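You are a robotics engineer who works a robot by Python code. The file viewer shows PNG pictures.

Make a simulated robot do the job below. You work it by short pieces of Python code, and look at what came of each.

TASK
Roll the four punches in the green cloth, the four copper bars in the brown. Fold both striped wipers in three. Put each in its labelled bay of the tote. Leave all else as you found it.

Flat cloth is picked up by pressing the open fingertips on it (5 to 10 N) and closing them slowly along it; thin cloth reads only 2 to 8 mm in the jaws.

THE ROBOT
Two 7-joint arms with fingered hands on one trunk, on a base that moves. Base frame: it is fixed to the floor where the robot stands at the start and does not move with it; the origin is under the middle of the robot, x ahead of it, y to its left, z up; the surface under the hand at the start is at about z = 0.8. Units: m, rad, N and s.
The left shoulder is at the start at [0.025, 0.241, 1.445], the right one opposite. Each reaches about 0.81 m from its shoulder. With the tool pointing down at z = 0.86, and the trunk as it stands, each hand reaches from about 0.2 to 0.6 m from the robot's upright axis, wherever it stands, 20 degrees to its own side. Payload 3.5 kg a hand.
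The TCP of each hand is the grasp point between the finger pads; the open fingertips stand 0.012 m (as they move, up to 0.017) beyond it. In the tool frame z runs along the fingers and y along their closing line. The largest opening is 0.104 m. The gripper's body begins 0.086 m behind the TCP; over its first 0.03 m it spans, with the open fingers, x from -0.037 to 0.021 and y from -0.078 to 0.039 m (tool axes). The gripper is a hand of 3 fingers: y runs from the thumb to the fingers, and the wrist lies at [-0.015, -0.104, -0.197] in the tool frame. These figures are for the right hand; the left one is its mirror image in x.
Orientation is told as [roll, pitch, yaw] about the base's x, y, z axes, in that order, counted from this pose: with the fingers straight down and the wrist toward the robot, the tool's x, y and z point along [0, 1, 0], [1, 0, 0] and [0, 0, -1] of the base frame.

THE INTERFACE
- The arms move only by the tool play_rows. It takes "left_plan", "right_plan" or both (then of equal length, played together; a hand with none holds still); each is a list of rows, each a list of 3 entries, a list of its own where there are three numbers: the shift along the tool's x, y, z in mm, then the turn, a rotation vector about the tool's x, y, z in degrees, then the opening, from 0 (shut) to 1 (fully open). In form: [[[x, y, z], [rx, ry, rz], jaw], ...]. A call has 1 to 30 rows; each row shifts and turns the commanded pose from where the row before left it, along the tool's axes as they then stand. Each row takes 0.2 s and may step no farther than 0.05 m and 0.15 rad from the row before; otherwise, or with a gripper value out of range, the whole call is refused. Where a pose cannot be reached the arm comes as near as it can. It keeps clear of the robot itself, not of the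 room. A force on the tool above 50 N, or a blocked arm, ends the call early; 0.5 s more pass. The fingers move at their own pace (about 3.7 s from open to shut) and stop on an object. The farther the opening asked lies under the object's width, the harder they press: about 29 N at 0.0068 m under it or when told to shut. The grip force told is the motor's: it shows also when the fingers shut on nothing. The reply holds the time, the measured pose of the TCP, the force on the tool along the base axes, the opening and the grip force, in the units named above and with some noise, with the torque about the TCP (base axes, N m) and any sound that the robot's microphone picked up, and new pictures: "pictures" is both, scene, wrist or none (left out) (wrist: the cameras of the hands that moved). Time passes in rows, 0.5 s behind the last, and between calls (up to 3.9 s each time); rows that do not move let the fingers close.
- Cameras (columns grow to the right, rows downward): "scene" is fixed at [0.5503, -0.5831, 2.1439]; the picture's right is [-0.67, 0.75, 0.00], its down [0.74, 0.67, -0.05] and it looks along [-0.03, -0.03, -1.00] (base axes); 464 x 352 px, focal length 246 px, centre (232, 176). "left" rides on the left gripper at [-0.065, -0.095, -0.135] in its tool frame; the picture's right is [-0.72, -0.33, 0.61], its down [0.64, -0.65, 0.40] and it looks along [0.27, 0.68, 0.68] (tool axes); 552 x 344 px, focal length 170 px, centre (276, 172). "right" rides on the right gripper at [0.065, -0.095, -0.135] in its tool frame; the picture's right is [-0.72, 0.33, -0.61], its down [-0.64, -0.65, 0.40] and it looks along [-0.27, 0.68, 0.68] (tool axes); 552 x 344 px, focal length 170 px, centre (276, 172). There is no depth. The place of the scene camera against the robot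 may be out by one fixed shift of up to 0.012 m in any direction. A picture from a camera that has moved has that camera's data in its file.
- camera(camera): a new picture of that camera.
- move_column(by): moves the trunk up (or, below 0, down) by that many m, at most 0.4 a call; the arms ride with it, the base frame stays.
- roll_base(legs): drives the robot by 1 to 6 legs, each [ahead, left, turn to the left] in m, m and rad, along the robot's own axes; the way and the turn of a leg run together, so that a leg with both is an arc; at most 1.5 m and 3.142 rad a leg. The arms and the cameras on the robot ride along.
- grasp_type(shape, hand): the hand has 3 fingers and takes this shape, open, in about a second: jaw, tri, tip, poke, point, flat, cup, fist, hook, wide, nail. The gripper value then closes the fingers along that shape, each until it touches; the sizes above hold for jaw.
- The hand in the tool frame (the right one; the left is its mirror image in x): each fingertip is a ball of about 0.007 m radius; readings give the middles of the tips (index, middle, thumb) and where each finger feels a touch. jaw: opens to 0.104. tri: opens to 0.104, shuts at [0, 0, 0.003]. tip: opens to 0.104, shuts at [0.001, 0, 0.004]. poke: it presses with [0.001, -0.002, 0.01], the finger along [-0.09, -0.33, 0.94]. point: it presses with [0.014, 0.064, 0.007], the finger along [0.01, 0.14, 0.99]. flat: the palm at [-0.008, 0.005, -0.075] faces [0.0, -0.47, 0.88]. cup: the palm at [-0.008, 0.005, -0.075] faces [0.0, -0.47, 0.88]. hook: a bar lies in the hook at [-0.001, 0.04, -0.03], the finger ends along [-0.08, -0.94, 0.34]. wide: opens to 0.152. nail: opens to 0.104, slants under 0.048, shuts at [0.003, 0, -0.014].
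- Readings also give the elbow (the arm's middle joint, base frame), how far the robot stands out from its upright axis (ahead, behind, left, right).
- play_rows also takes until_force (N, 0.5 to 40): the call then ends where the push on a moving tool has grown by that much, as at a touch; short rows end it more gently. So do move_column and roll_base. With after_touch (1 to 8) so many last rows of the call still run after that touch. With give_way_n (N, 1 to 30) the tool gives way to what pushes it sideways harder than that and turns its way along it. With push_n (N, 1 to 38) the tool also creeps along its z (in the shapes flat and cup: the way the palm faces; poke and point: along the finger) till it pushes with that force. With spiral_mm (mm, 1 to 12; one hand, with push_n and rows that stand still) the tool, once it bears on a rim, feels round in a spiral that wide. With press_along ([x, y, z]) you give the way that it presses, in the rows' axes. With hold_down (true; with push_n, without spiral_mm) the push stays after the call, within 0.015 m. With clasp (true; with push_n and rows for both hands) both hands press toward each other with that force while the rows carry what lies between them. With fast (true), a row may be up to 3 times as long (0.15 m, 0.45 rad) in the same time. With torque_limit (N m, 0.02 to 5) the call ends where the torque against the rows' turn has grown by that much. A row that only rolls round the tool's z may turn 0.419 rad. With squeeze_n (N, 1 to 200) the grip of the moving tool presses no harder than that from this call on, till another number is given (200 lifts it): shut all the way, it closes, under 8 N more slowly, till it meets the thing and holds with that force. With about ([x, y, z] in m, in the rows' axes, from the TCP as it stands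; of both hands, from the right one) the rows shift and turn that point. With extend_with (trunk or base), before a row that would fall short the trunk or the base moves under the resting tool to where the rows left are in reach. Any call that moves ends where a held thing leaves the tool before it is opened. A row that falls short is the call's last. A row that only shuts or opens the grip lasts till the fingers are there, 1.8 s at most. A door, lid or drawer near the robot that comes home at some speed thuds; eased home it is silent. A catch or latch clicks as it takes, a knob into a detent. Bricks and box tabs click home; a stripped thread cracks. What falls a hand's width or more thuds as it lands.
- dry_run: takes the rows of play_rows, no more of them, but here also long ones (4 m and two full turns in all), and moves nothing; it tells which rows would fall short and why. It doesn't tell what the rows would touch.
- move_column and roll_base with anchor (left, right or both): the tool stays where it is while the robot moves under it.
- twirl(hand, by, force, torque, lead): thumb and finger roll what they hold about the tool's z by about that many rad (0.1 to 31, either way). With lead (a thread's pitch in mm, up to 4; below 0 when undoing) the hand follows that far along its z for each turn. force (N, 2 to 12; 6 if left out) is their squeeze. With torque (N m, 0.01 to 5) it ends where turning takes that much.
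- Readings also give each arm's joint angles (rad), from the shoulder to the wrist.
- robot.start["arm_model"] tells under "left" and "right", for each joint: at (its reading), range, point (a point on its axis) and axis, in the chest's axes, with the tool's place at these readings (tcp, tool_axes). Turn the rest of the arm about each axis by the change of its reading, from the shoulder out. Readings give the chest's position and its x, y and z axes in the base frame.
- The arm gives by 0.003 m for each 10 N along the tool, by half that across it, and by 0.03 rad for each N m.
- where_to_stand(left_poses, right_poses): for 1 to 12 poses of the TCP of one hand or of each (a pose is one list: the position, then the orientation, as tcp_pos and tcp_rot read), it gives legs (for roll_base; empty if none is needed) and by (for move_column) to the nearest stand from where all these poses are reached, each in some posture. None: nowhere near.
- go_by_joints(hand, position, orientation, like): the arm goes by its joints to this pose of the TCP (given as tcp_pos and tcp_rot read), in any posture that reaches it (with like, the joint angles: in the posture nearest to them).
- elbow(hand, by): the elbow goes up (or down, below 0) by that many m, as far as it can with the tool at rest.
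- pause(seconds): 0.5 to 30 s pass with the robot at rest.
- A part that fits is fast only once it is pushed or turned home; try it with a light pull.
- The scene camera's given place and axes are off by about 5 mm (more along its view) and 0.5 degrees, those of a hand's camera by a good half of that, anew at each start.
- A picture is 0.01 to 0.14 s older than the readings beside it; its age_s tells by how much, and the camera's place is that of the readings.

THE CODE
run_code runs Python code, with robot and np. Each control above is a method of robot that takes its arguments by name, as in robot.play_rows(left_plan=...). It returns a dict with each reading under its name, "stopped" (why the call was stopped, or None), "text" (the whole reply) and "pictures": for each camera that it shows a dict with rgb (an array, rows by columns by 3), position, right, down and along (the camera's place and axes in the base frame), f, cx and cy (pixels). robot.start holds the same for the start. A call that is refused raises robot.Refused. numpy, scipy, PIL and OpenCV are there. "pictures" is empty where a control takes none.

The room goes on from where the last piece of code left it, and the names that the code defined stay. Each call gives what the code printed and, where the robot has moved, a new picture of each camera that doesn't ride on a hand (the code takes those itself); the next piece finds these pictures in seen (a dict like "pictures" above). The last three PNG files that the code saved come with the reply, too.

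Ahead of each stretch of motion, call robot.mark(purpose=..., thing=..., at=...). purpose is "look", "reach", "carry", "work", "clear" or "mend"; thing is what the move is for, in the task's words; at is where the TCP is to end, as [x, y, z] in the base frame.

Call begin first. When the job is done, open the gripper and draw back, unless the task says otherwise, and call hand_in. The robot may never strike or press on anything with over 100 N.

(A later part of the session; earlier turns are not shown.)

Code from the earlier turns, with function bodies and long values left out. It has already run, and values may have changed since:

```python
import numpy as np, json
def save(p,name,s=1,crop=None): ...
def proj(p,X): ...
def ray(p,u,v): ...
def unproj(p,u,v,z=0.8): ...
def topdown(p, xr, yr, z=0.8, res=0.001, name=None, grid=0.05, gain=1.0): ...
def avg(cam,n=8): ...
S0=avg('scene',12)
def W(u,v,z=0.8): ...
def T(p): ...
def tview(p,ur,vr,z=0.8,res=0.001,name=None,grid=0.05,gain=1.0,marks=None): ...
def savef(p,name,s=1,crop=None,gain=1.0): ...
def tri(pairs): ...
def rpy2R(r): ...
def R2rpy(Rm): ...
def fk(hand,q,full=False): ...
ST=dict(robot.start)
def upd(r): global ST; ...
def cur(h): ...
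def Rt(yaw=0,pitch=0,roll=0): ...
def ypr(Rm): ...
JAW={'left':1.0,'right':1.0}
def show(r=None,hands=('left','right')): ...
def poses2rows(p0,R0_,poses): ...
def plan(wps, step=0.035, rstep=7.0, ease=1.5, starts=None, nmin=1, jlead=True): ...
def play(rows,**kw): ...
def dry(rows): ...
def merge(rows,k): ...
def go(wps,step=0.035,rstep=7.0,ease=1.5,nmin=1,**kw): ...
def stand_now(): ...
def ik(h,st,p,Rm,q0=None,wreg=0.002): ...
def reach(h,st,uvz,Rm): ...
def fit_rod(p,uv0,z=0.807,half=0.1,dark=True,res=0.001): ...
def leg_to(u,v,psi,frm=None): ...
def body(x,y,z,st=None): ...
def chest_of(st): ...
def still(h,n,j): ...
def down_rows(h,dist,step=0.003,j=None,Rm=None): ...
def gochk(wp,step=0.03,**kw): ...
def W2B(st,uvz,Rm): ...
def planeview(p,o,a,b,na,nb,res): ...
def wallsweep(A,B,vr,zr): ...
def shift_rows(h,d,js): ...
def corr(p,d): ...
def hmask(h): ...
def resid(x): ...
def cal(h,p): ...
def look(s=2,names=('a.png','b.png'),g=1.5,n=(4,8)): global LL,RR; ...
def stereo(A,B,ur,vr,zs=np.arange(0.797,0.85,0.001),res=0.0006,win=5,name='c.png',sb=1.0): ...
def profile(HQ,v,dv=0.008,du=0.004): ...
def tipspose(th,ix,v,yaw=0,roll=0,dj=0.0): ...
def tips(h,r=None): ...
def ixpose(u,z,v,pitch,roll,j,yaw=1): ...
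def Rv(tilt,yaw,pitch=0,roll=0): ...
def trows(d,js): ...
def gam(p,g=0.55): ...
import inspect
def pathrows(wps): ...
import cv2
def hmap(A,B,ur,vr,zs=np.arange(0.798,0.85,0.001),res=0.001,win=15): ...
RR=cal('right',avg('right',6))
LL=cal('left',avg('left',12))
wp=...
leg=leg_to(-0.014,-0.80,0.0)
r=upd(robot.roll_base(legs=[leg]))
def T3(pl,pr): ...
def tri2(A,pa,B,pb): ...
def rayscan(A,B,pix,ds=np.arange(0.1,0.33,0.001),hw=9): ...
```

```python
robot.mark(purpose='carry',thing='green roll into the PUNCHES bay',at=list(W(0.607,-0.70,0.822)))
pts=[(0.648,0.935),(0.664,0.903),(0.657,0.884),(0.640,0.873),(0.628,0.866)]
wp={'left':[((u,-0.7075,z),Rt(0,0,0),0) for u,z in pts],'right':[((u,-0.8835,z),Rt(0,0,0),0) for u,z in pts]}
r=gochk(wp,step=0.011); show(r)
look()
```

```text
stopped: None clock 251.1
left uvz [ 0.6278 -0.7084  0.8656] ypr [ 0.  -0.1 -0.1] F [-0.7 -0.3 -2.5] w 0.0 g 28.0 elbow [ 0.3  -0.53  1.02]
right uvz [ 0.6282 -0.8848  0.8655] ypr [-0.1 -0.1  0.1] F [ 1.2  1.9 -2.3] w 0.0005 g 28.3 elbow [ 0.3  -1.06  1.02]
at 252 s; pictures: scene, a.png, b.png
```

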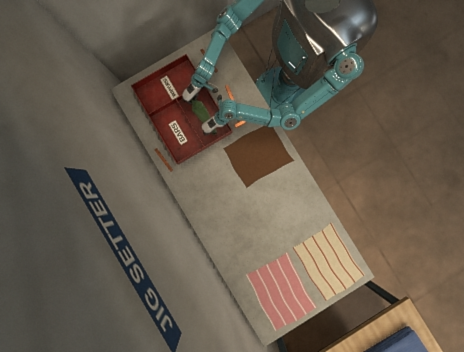

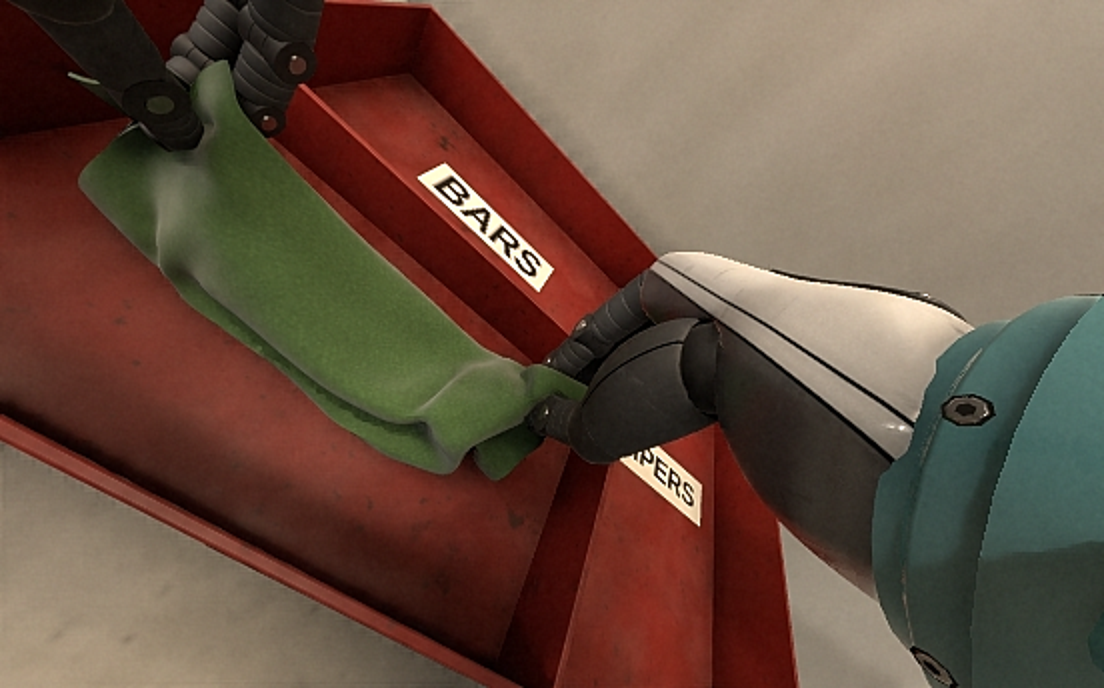

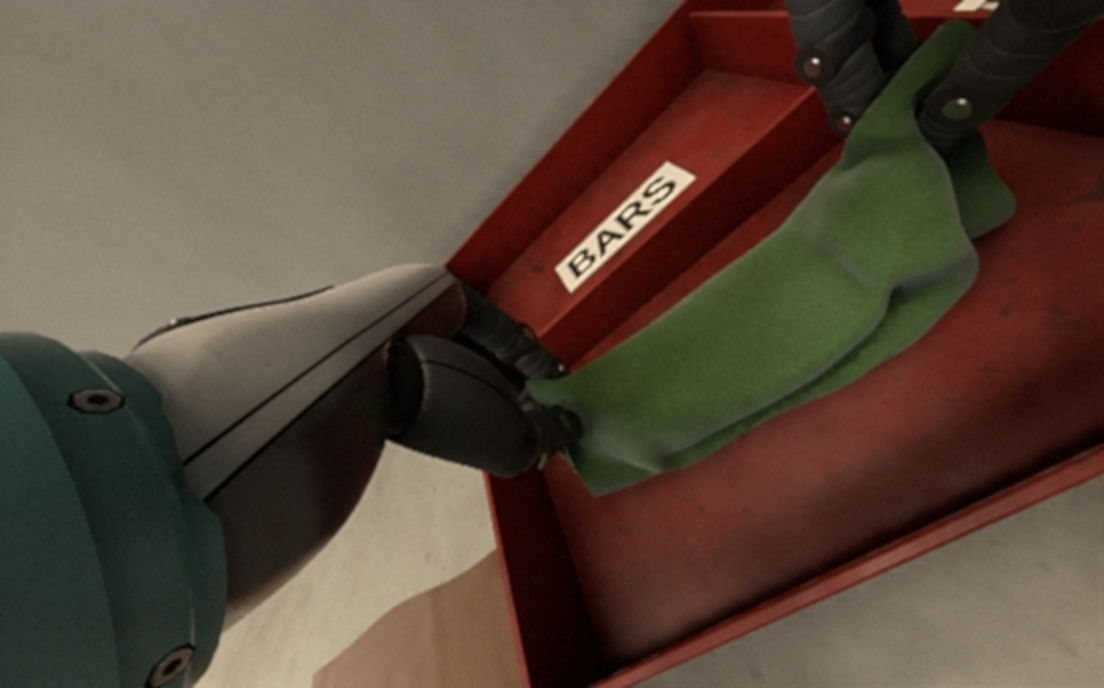

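```python
pts=[(0.614,0.857,0.0),(0.605,0.843,0.002),(0.602,0.825,0.006)]
wp={'left':[((u,-0.7080+d,z),Rt(0,0,0),0) for u,z,d in pts],'right':[((u,-0.8845-d,z),Rt(0,0,0),0) for u,z,d in pts]}
r=gochk(wp,step=0.008); show(r)
look()
```

```text
stopped: None clock 258.0
left uvz [ 0.6015 -0.7017  0.8263] ypr [0.  0.3 0.1] F [-0.7  0.4  0.5] w 0.0 g 27.7 elbow [ 0.27 -0.52  0.99]
right uvz [ 0.6013 -0.8909  0.826 ] ypr [-0.1 -0.1  0.1] F [0.1 0.4 1. ] w 0.0005 g 28.0 elbow [ 0.28 -1.08  1.  ]
at 259 s; pictures: scene, a.png, b.png
```

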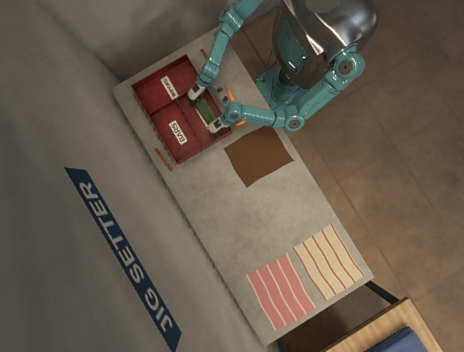

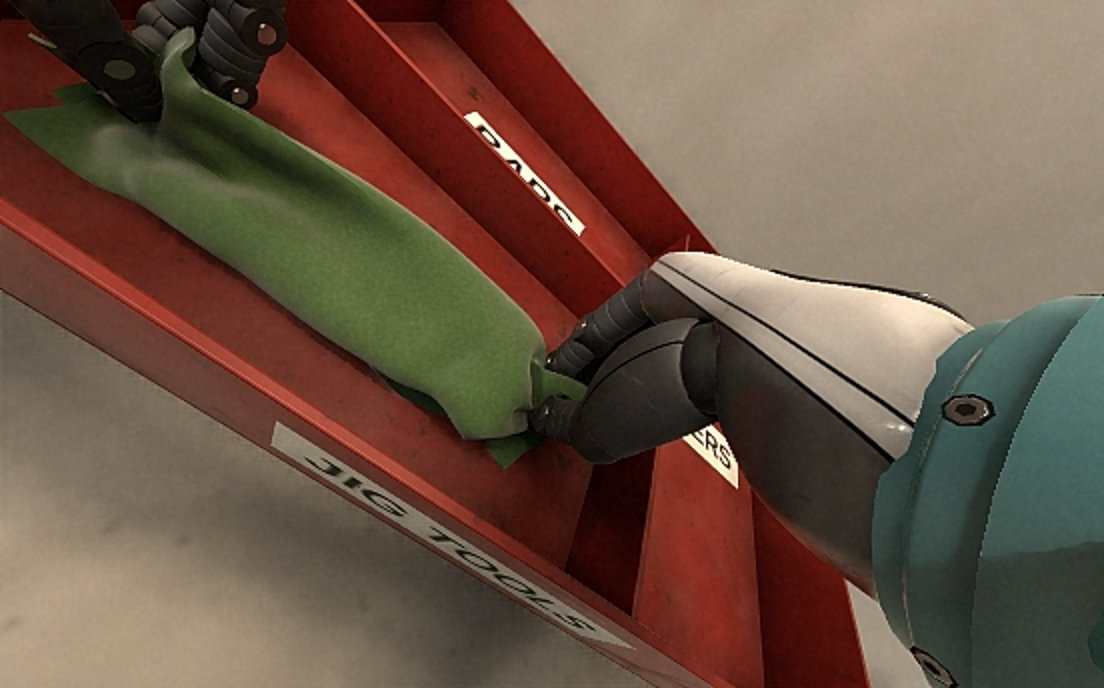

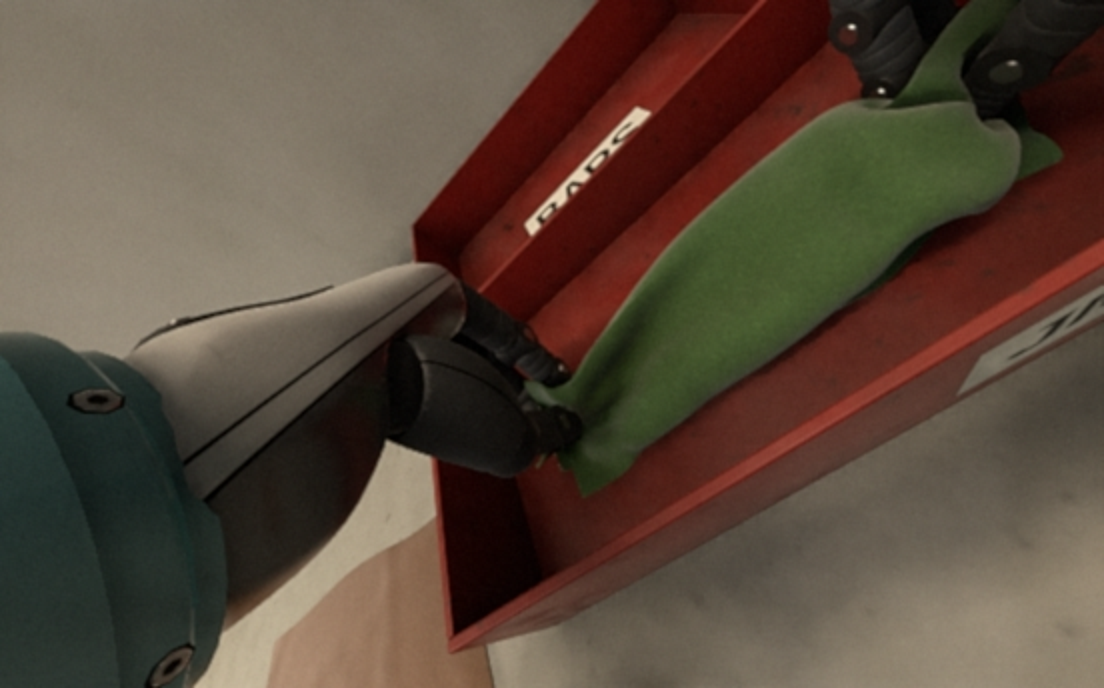

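```python
robot.mark(purpose='clear',thing='green roll',at=list(W(0.60,-0.70,0.905)))
seq=[(0.602,0.825,0,0.06),(0.603,0.825,0,0.12),(0.603,0.825,0,0.18),(0.604,0.826,0.001,0.24),(0.604,0.829,0.002,0.29),(0.604,0.836,0.004,0.33),(0.604,0.848,0.006,0.36),(0.604,0.865,0.008,0.38),(0.602,0.885,0.008,0.38),(0.596,0.903,0.008,0.38),(0.588,0.912,0.008,0.38)]
rows=pathrows({'left':[((u,-0.702+d,z),Rt(0,0,0),j) for u,z,d,j in seq],'right':[((u,-0.8905-d,z),Rt(0,0,0),j) for u,z,d,j in seq]})
print(dry(rows)['text'][:40])
r=play(rows); show(r)
look()
tview(RR,(0.38,0.75),(-1.16,-0.60),z=0.812,res=0.0005,name='c.png',gain=1.3)
```

```text
every row is in reach
left fingertips at
stopped: None clock 261.8
left uvz [ 0.5881 -0.6942  0.9114] ypr [ 0.1 -0.2 -0.2] F [ 0.2  0.8 -1.2] w 0.0394 g 0.1 elbow [ 0.29 -0.5   1.01]
right uvz [ 0.5882 -0.8981  0.9117] ypr [-0.1  0.1 -0.3] F [ 0.1 -0.1 -0.3] w 0.0375 g 0.1 elbow [ 0.29 -1.09  1.02]
at 262 s; pictures: scene, a.png, b.png, c.png
```

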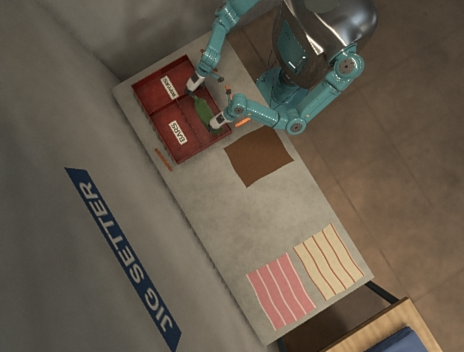

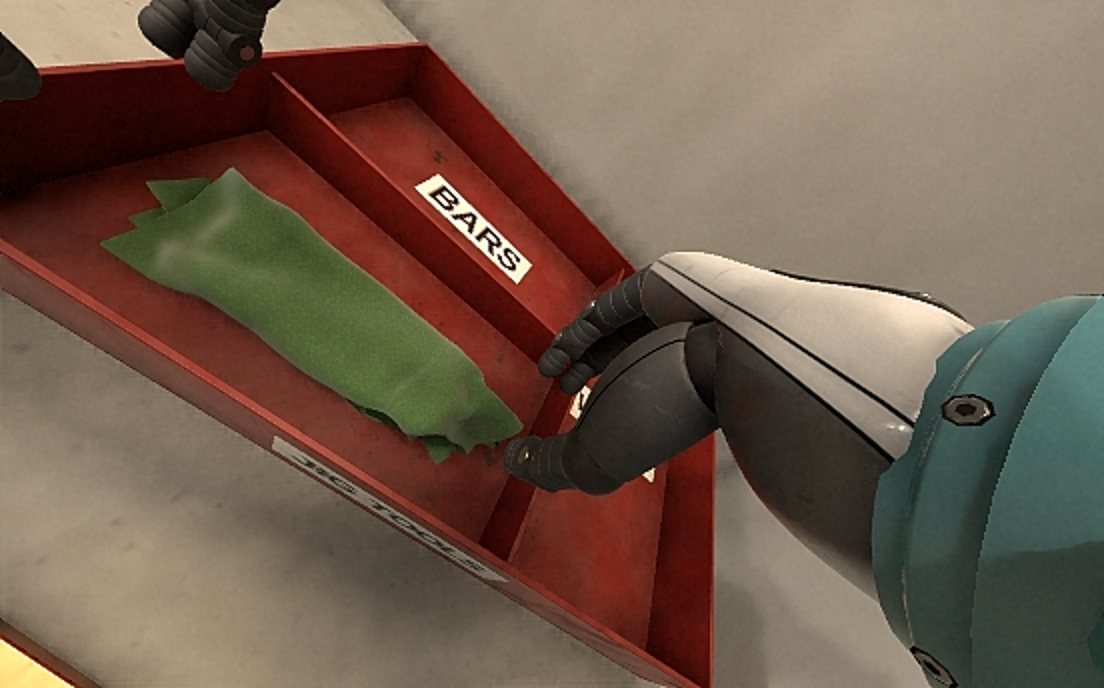

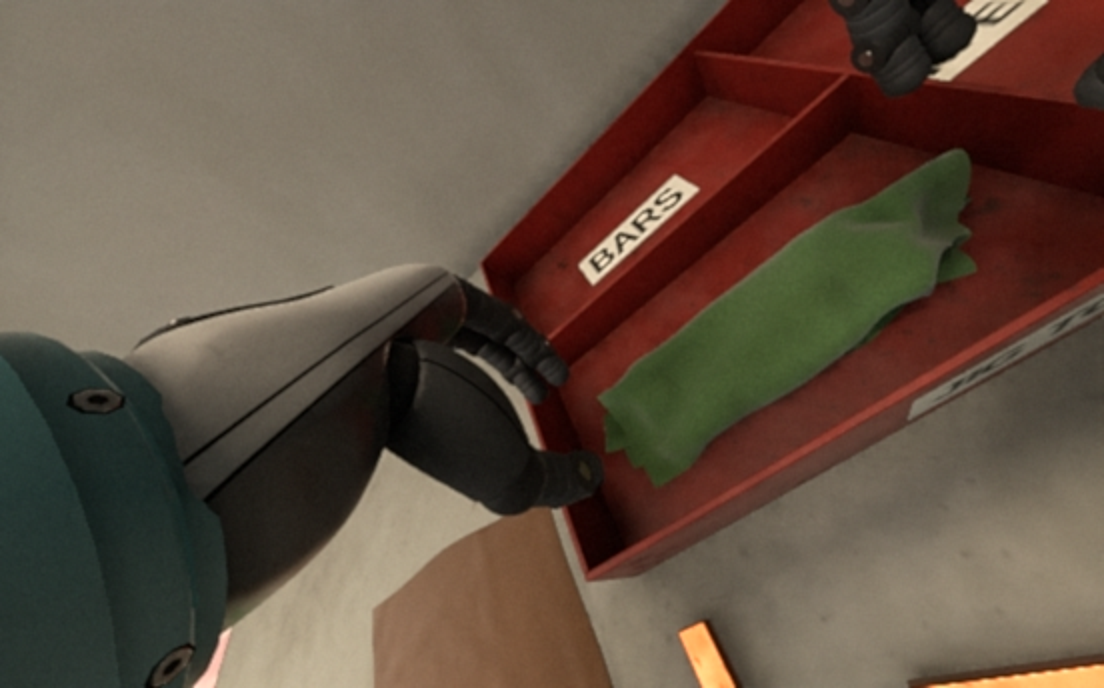

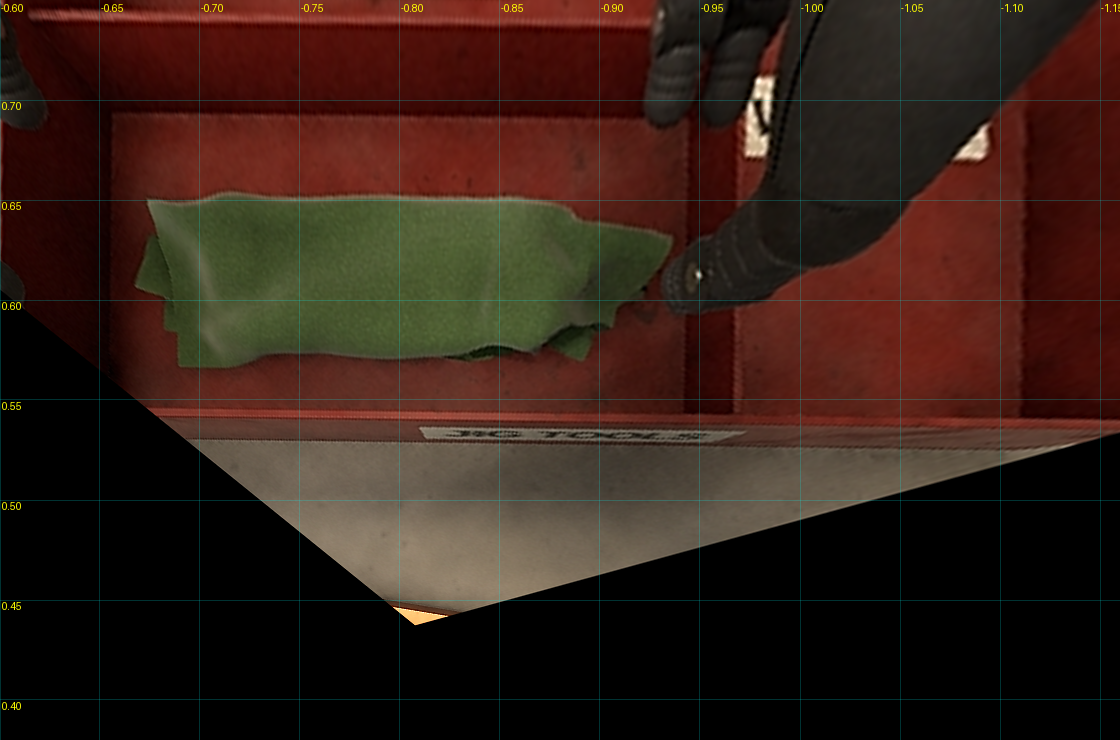

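```python
RR=cal('right',avg('right',8)); LL=cal('left',avg('left',16))
savef(RR,'a.png',s=6,crop=(40,70,280,250),gain=1.6)
savef(LL,'b.png',s=6,crop=(285,60,500,255),gain=1.8)
us,vs,H,Q=hmap(LL,RR,(0.56,0.67),(-0.92,-0.68),win=27)
for v in (-0.72,-0.75,-0.78,-0.81,-0.84,-0.87):
    j=np.argmin(abs(vs-v))
    print(v,' '.join('%3d'%round((H[i,j]-0.8)*1000) if Q[i,j]>0.25 else '  .' for i in range(len(us)-1,0,-5)))
print('u    ',' '.join('%3d'%round(us[i]*1000) for i in range(len(us)-1,0,-5)))
tview(S0,(0.28,1.0),(-1.2,-0.3),z=0.805,res=0.001,name='c.png')
```

```text
-0.72  14  14  13  12  12  13  16  18  20  22  24  26  34  35  35  34  33  31  42  42  42  42
-0.75  25  25  25  25  25  25  26  27  27  26  49  49  38  34  28  24  21  18  13  42  41  41
-0.78  38  38  37  37  -1  -1  -2  27  28  49  48  43  31  30  29  28  24  22  42  41  41  41
-0.81  37  37  37  36  35  26  27  28  28  49  49  47  30  28  27  26  22  15   5  -2  41  40
-0.84  30  30  30  30  30  29  27  44  44  49  49  44  36  31  28  21  18   9   5  40  40  40
-0.87  37  36  36  36  35  35  34  33  39  40  40  40  40  39  38  37  33  49  49  40  40  40
u     561 566 571 576 581 586 591 596 601 606 611 616 621 626 631 636 641 646 651 656 661 666
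at 262 s; pictures: a.png, b.png, c.png
```

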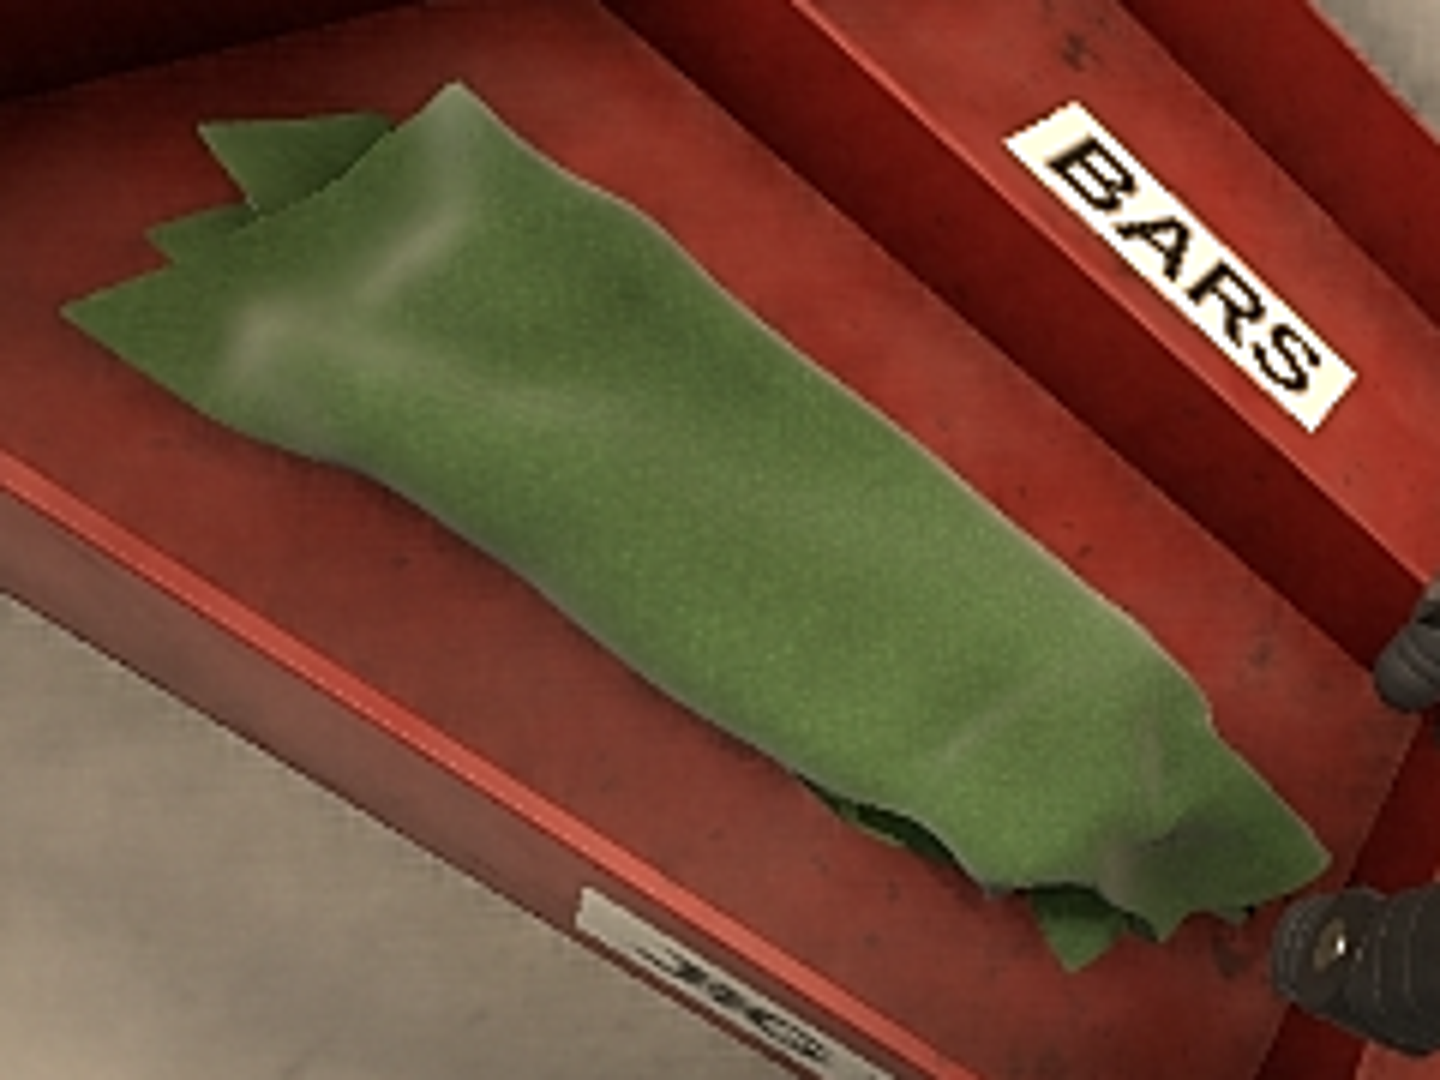

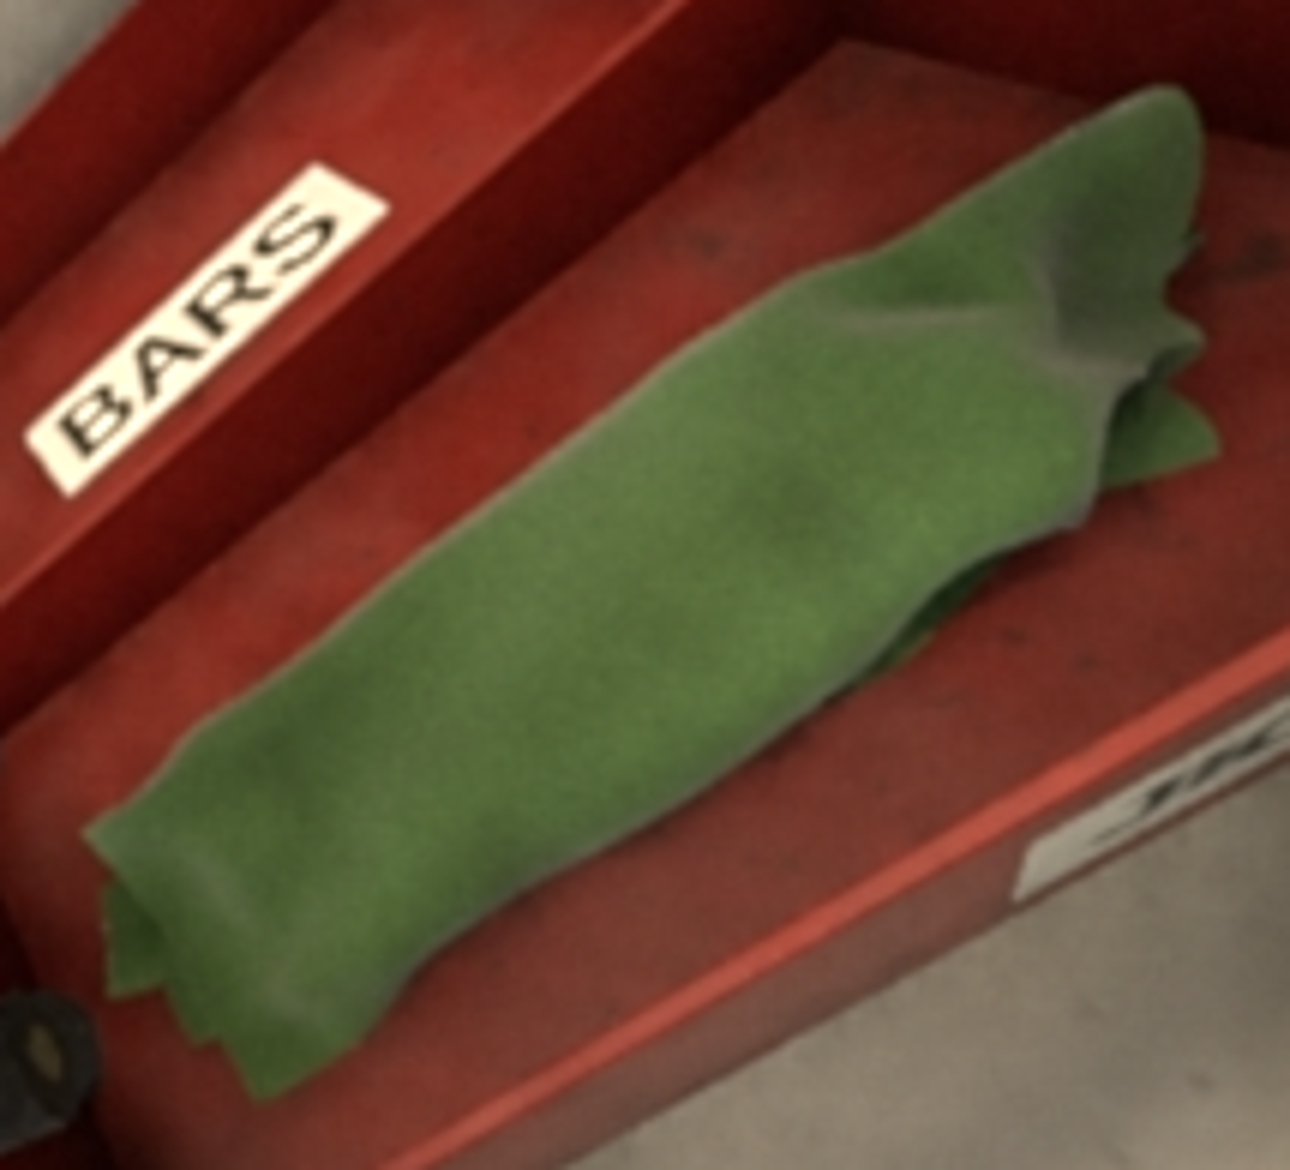

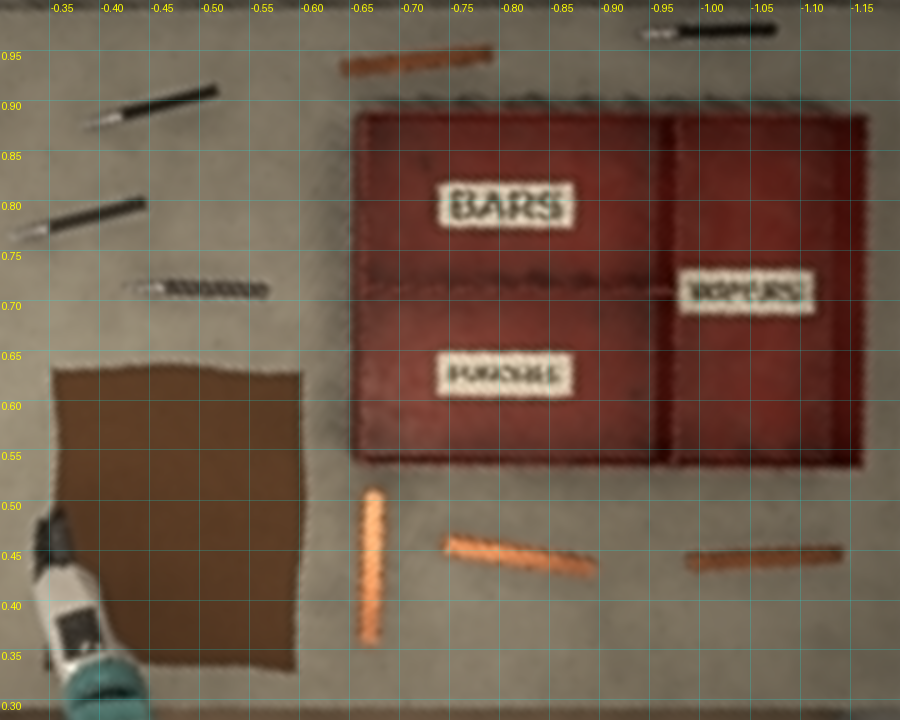

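```python
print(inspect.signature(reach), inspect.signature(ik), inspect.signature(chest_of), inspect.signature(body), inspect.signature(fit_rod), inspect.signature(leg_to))
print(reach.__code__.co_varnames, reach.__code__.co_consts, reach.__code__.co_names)
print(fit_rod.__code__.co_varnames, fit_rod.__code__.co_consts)
st=stand_now(); print(st)
print(reach('left',st,(0.588,-0.694,0.911),Rt(0,0,0)))
for st in [(0.09,-0.79,-55,1.196),(0.09,-0.76,-50,1.196),(0.09,-0.74,-45,1.196),(0.09,-0.72,-40,1.196),(0.09,-0.80,-45,1.196),(0.09,-0.85,-35,1.196),(0.07,-0.80,-50,1.196)]:
    print(st, reach('left',st,(0.93,-0.708,0.793),Rt(6,0,0)), reach('right',st,(0.432,-1.05,0.793),Rt(3,0,0)))
```

```text
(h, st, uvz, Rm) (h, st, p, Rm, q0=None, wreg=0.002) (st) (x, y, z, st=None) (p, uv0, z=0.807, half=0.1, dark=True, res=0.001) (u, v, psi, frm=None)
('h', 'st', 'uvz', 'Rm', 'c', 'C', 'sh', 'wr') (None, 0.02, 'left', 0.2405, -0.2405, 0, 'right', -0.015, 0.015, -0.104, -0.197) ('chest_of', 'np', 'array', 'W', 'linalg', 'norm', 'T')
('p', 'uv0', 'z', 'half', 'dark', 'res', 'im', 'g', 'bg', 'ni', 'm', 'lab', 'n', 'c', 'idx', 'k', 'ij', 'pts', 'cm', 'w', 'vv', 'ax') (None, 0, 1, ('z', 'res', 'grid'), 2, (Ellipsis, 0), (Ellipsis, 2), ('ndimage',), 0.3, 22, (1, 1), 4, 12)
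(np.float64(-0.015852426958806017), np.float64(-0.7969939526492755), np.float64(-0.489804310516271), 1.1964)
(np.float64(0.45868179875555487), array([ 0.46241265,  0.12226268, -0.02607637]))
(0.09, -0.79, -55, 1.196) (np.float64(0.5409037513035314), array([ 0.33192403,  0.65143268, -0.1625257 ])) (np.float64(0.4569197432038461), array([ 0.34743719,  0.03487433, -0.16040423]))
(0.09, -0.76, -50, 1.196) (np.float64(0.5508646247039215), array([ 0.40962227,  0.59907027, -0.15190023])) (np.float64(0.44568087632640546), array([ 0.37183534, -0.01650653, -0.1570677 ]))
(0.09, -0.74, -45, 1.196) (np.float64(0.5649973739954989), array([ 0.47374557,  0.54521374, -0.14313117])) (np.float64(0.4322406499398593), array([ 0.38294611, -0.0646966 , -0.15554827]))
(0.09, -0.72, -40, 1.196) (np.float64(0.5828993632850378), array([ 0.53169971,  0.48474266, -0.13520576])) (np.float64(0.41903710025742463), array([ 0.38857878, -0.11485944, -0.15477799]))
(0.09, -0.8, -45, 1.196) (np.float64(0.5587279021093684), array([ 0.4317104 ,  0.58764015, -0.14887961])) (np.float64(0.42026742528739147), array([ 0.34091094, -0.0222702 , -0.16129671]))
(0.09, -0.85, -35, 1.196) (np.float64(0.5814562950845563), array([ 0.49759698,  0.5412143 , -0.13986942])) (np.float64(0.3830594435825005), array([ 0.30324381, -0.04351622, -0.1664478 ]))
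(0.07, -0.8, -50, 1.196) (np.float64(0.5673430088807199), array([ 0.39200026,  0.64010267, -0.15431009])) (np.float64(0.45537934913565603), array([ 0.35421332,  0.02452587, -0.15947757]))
at 262 s; pictures: none, as the robot has not moved
```

```python
am=robot.start['arm_model']['left']
print(am if not isinstance(am,dict) else {k:(v if k!='joints' else [(j['at'],j['range']) for j in v]) for k,v in am.items()})
q=ST['left_joint angles']; print(q, ST['right_joint angles'])
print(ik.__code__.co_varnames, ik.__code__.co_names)
st0=stand_now()
for f in (0,0.33,0.66,1):
    st=(st0[0]+f*(0.09-st0[0]),-0.80,-50*f,1.196)
    print(st)
    print('  L',reach('left',st,(0.705,-0.70,0.905),Rt(0,0,0))[0], ik('left',st,np.array(W(0.705,-0.70,0.905)),Rt(0,0,0)))
    print('  R',reach('right',st,(0.432,-1.05,0.85),Rt(3,0,0))[0], ik('right',st,np.array(W(0.432,-1.05,0.85)),Rt(3,0,0)))
print(ik('left',st,np.array(W(0.93,-0.708,0.793)),Rt(6,0,0)))
```

```text
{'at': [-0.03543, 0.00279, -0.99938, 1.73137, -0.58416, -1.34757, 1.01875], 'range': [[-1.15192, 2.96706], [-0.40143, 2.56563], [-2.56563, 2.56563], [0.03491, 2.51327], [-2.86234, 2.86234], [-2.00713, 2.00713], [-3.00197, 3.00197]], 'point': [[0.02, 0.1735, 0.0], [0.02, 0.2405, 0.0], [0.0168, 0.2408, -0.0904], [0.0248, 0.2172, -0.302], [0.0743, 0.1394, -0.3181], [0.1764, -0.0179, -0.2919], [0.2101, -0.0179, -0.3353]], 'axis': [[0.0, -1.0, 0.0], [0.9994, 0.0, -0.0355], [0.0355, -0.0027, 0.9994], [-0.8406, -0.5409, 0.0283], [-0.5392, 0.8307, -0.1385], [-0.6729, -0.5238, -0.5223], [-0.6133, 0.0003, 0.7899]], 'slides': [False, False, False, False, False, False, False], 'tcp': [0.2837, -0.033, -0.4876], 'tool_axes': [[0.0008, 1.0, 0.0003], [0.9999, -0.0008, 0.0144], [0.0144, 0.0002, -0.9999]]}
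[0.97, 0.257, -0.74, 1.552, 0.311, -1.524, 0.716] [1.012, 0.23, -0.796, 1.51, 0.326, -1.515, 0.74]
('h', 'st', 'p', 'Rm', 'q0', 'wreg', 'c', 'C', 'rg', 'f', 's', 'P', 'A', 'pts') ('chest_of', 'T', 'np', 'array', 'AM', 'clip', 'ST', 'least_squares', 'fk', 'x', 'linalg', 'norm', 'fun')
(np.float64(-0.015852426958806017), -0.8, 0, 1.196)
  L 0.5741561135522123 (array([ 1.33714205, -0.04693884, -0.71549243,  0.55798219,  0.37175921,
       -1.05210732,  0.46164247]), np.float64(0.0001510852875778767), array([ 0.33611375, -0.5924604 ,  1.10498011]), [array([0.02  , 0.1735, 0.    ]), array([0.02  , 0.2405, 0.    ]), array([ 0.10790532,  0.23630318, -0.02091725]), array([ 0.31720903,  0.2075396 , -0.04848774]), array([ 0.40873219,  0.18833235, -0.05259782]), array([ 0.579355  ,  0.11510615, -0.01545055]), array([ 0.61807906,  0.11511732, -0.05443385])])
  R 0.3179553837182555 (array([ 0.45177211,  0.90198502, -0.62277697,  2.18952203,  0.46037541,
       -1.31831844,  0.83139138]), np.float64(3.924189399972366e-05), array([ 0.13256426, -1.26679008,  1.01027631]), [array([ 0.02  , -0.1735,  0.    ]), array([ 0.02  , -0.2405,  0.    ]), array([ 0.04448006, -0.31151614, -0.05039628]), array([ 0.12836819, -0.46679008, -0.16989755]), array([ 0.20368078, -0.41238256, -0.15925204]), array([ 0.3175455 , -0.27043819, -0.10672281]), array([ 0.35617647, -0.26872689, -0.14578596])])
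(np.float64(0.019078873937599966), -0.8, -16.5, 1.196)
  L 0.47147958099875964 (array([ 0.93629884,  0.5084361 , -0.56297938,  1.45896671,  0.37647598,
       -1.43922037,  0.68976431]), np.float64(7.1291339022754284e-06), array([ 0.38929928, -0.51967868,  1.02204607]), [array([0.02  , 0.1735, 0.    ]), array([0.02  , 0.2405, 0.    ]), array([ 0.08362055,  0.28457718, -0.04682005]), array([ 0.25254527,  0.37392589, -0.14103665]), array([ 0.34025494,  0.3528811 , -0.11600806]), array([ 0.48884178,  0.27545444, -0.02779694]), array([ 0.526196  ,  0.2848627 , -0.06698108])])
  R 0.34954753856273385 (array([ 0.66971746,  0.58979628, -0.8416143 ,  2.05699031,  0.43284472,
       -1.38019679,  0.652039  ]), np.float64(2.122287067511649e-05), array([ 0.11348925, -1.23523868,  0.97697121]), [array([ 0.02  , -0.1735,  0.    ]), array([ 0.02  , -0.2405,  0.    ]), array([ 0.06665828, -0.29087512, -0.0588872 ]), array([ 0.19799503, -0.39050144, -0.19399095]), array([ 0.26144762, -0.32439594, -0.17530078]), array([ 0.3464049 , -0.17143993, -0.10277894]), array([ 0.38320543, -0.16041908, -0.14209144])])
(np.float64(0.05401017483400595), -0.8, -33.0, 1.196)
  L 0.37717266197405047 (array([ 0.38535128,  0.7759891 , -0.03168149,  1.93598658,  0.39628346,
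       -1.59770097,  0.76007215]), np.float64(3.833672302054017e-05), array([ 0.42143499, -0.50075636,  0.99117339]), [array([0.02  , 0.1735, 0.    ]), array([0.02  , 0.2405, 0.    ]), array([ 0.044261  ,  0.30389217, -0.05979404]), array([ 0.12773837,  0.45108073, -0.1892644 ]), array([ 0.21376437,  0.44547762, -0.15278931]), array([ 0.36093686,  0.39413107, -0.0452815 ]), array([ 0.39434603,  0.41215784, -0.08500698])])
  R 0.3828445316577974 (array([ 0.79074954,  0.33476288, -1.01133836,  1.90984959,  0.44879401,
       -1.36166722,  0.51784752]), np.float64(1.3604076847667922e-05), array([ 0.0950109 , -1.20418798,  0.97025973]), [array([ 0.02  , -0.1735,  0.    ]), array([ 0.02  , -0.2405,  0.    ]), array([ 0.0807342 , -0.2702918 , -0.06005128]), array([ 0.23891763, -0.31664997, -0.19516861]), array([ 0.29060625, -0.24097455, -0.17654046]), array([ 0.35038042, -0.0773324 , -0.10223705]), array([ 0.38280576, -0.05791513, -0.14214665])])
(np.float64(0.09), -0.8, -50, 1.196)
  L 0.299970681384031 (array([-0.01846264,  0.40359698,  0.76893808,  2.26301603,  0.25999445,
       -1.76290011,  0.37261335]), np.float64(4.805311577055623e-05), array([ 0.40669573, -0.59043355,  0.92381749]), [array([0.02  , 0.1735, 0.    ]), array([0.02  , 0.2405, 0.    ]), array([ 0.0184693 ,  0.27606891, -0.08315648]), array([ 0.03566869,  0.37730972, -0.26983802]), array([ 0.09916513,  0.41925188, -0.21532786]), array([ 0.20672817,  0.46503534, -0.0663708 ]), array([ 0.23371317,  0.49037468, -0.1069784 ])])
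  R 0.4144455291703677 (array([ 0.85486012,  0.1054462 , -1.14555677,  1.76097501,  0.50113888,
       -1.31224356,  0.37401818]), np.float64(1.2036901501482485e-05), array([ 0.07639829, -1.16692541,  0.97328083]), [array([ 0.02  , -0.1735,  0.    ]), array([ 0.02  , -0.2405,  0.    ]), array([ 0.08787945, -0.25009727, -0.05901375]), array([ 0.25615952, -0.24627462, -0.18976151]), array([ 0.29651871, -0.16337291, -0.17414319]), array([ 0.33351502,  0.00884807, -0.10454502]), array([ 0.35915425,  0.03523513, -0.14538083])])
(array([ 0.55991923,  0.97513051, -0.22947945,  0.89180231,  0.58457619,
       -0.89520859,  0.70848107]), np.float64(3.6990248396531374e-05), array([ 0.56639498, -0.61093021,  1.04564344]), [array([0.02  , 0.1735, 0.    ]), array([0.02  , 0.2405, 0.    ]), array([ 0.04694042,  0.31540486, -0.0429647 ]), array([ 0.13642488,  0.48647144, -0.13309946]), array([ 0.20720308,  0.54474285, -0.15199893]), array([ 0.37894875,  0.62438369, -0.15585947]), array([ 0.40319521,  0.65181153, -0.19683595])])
at 262 s; pictures: none, as the robot has not moved
```

```python
robot.mark(purpose='reach',thing='copper bars (behind the tote and far right)',at=list(W(0.93,-0.708,0.86)))
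upd(robot.grasp_type(shape='nail',hand='left')); upd(robot.grasp_type(shape='nail',hand='right'))
JAW['left']=1.0; JAW['right']=1.0
wp={'left':[((0.65,-0.697,0.912),Rt(0,0,0),0.6),((0.70,-0.70,0.905),Rt(3,0,0),0.27)],
    'right':[((0.50,-0.985,0.905),Rt(2,0,0),0.6),((0.432,-1.05,0.862),Rt(3,0,0),0.27)]}
r=gochk(wp,step=0.022); show(r)
leg=leg_to(0.09,-0.80,-50.0); print(leg)
r=upd(robot.roll_base(legs=[leg],anchor='both')); show(r); print(stand_now()); print(r['text'][:300])
look()
```

```text
stopped: None clock 266.7
left uvz [ 0.6994 -0.7005  0.905 ] ypr [2.9 0.1 0.2] F [-0.5  0.4  0.3] w 0.0302 g 0.7 elbow [ 0.34 -0.58  1.09]
right uvz [ 0.4335 -1.0505  0.862 ] ypr [ 3.  -0.2  0.3] F [0.9 1.6 0.3] w 0.0311 g 1.8 elbow [ 0.13 -1.26  1.  ]
[0.10011056535378172, 0.04377516120901645, -0.8641159280881952]
stopped: None clock 274.2
left uvz [ 0.6974 -0.691   0.9052] ypr [ 3.2 -0.1  0. ] F [ 0.1  0.4 -0.2] w 0.0281 g 0.2 elbow [ 0.43 -0.46  1.05]
right uvz [ 0.4355 -1.0445  0.8618] ypr [ 3.8 -0.1  0. ] F [0.6 0.2 0.4] w 0.0289 g 0.0 elbow [ 0.08 -1.16  0.97]
(np.float64(0.08701868588808412), np.float64(-0.7994544691890282), np.float64(-49.420400014688575), 1.1954)
clock: 274.2
left_tcp_pos: [0.4634, -0.8655, 0.9052]
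left_tcp_rot: [0.0, -0.002, -0.243]
left_contact_force: [0.2, 0.4, -0.2]
left_ft_torque: [-0.03, 0.01, -0.03]
left_gripper_width: 0.0281
left_grip_force: 0.2
left_shape: nail
left_fingertips: [[-0.0013, 0.0207, -0.0147], [0.009, -0.0038, -0.0466],
at 274 s; pictures: scene, a.png, b.png
```

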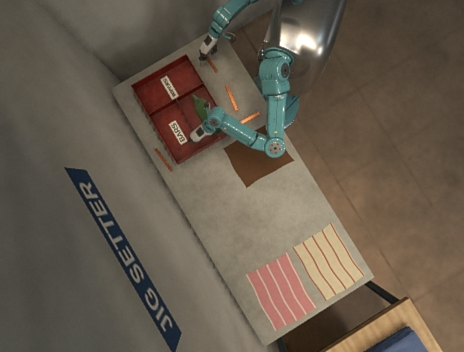

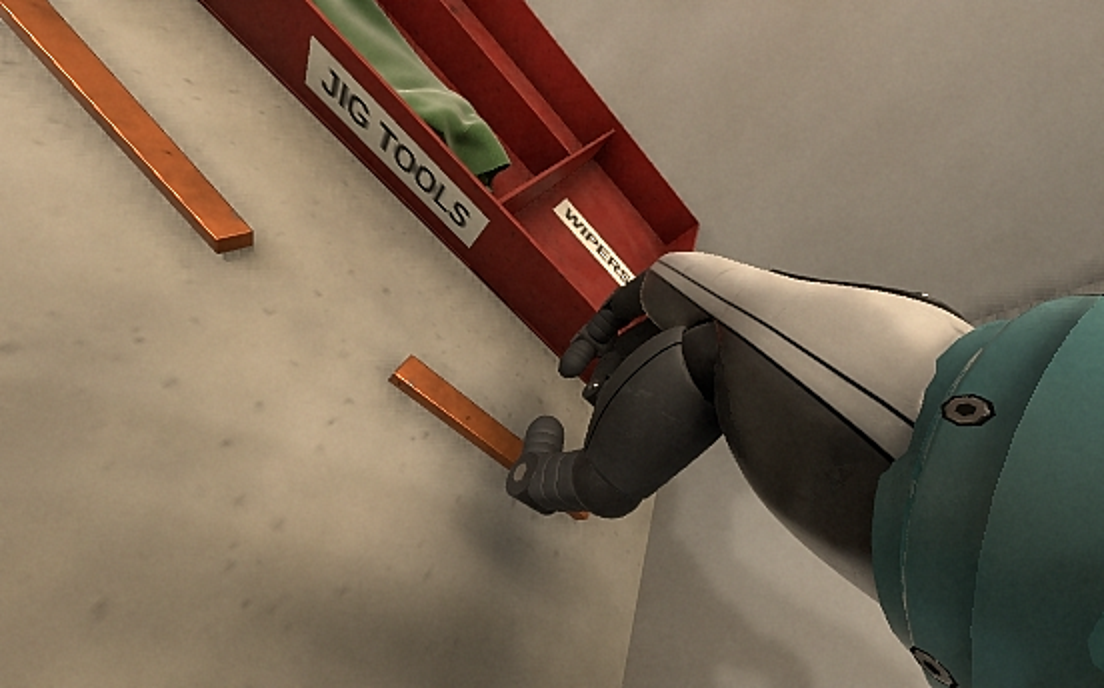

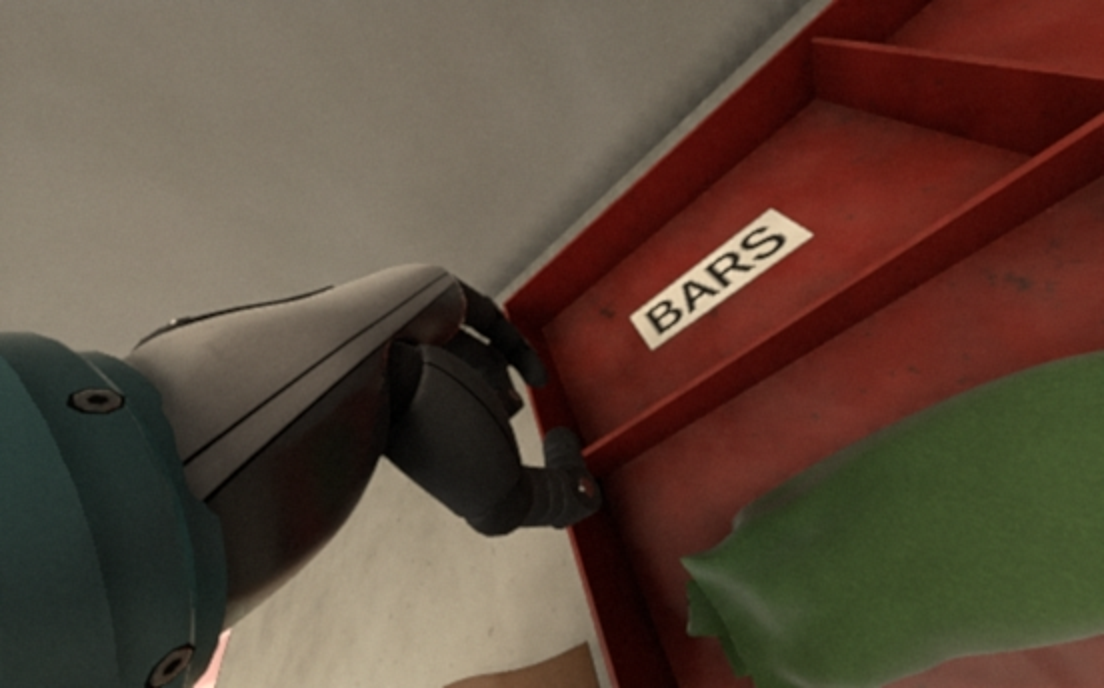

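```python
tview(RR,(0.38,0.54),(-1.16,-0.70),z=0.810,res=0.0003,name='a.png',gain=1.2,grid=0.02)
p,R=cur('right')
def toolplane(P,px,h,x0=0.0):
    p,R=cur(h)
    d=np.array(P['along'])+np.array(P['right'])*(px[0]-P['cx'])/P['f']+np.array(P['down'])*(px[1]-P['cy'])/P['f']
    o=R.T@(np.array(P['position'])-p); d=R.T@d
    t=(x0-o[0])/d[0]; return np.round(o+t*d,4)
for px in [(543,430),(524,478),(510,490),(545,513),(560,480),(610,517),(605,480),(640,500),(650,420),(690,455),(572,365),(600,325),(630,290)]:
    print(px,toolplane(RR,(px[0]/2,px[1]/2),'right',0.0),toolplane(RR,(px[0]/2,px[1]/2),'right',0.008))
print(ST['right_fingertips'],ST['left_fingertips'])
savef(RR,'b.png',s=8,crop=(230,120,380,280),gain=2.0)
```

```text
(543, 430) [ 0.     -0.0164 -0.0069] [ 0.008  -0.0265 -0.0224]
(524, 478) [ 0.     -0.0401 -0.0077] [ 0.008  -0.0471 -0.0231]
(510, 490) [ 0.     -0.0443 -0.0003] [ 0.008  -0.0508 -0.0167]
(545, 513) [ 0.     -0.056  -0.0308] [ 0.008  -0.061  -0.0433]
(560, 480) [ 0.     -0.0448 -0.033 ] [ 0.008  -0.0512 -0.0453]
(610, 517) [ 0.     -0.0592 -0.0608] [ 0.008  -0.0638 -0.0695]
(605, 480) [ 0.     -0.0481 -0.0556] [ 0.008  -0.0541 -0.065 ]
(640, 500) [ 0.     -0.0556 -0.07  ] [ 0.008  -0.0606 -0.0775]
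(650, 420) [ 0.     -0.0306 -0.0691] [ 0.008  -0.0388 -0.0768]
(690, 455) [ 0.     -0.0457 -0.0834] [ 0.008  -0.052  -0.0893]
(572, 365) [ 0.      0.0248 -0.009 ] [ 0.008   0.0096 -0.0243]
(600, 325) [ 0.      0.0502 -0.0218] [ 0.008   0.0317 -0.0355]
(630, 290) [ 0.      0.0694 -0.0393] [ 0.008   0.0485 -0.0508]
[[0.0022, 0.0214, -0.0133], [-0.0092, -0.0038, -0.0464], [0.0019, -0.0218, -0.0155]] [[-0.0013, 0.0207, -0.0147], [0.009, -0.0038, -0.0466], [-0.002, -0.0221, -0.0155]]
at 274 s; pictures: a.png, b.png
```

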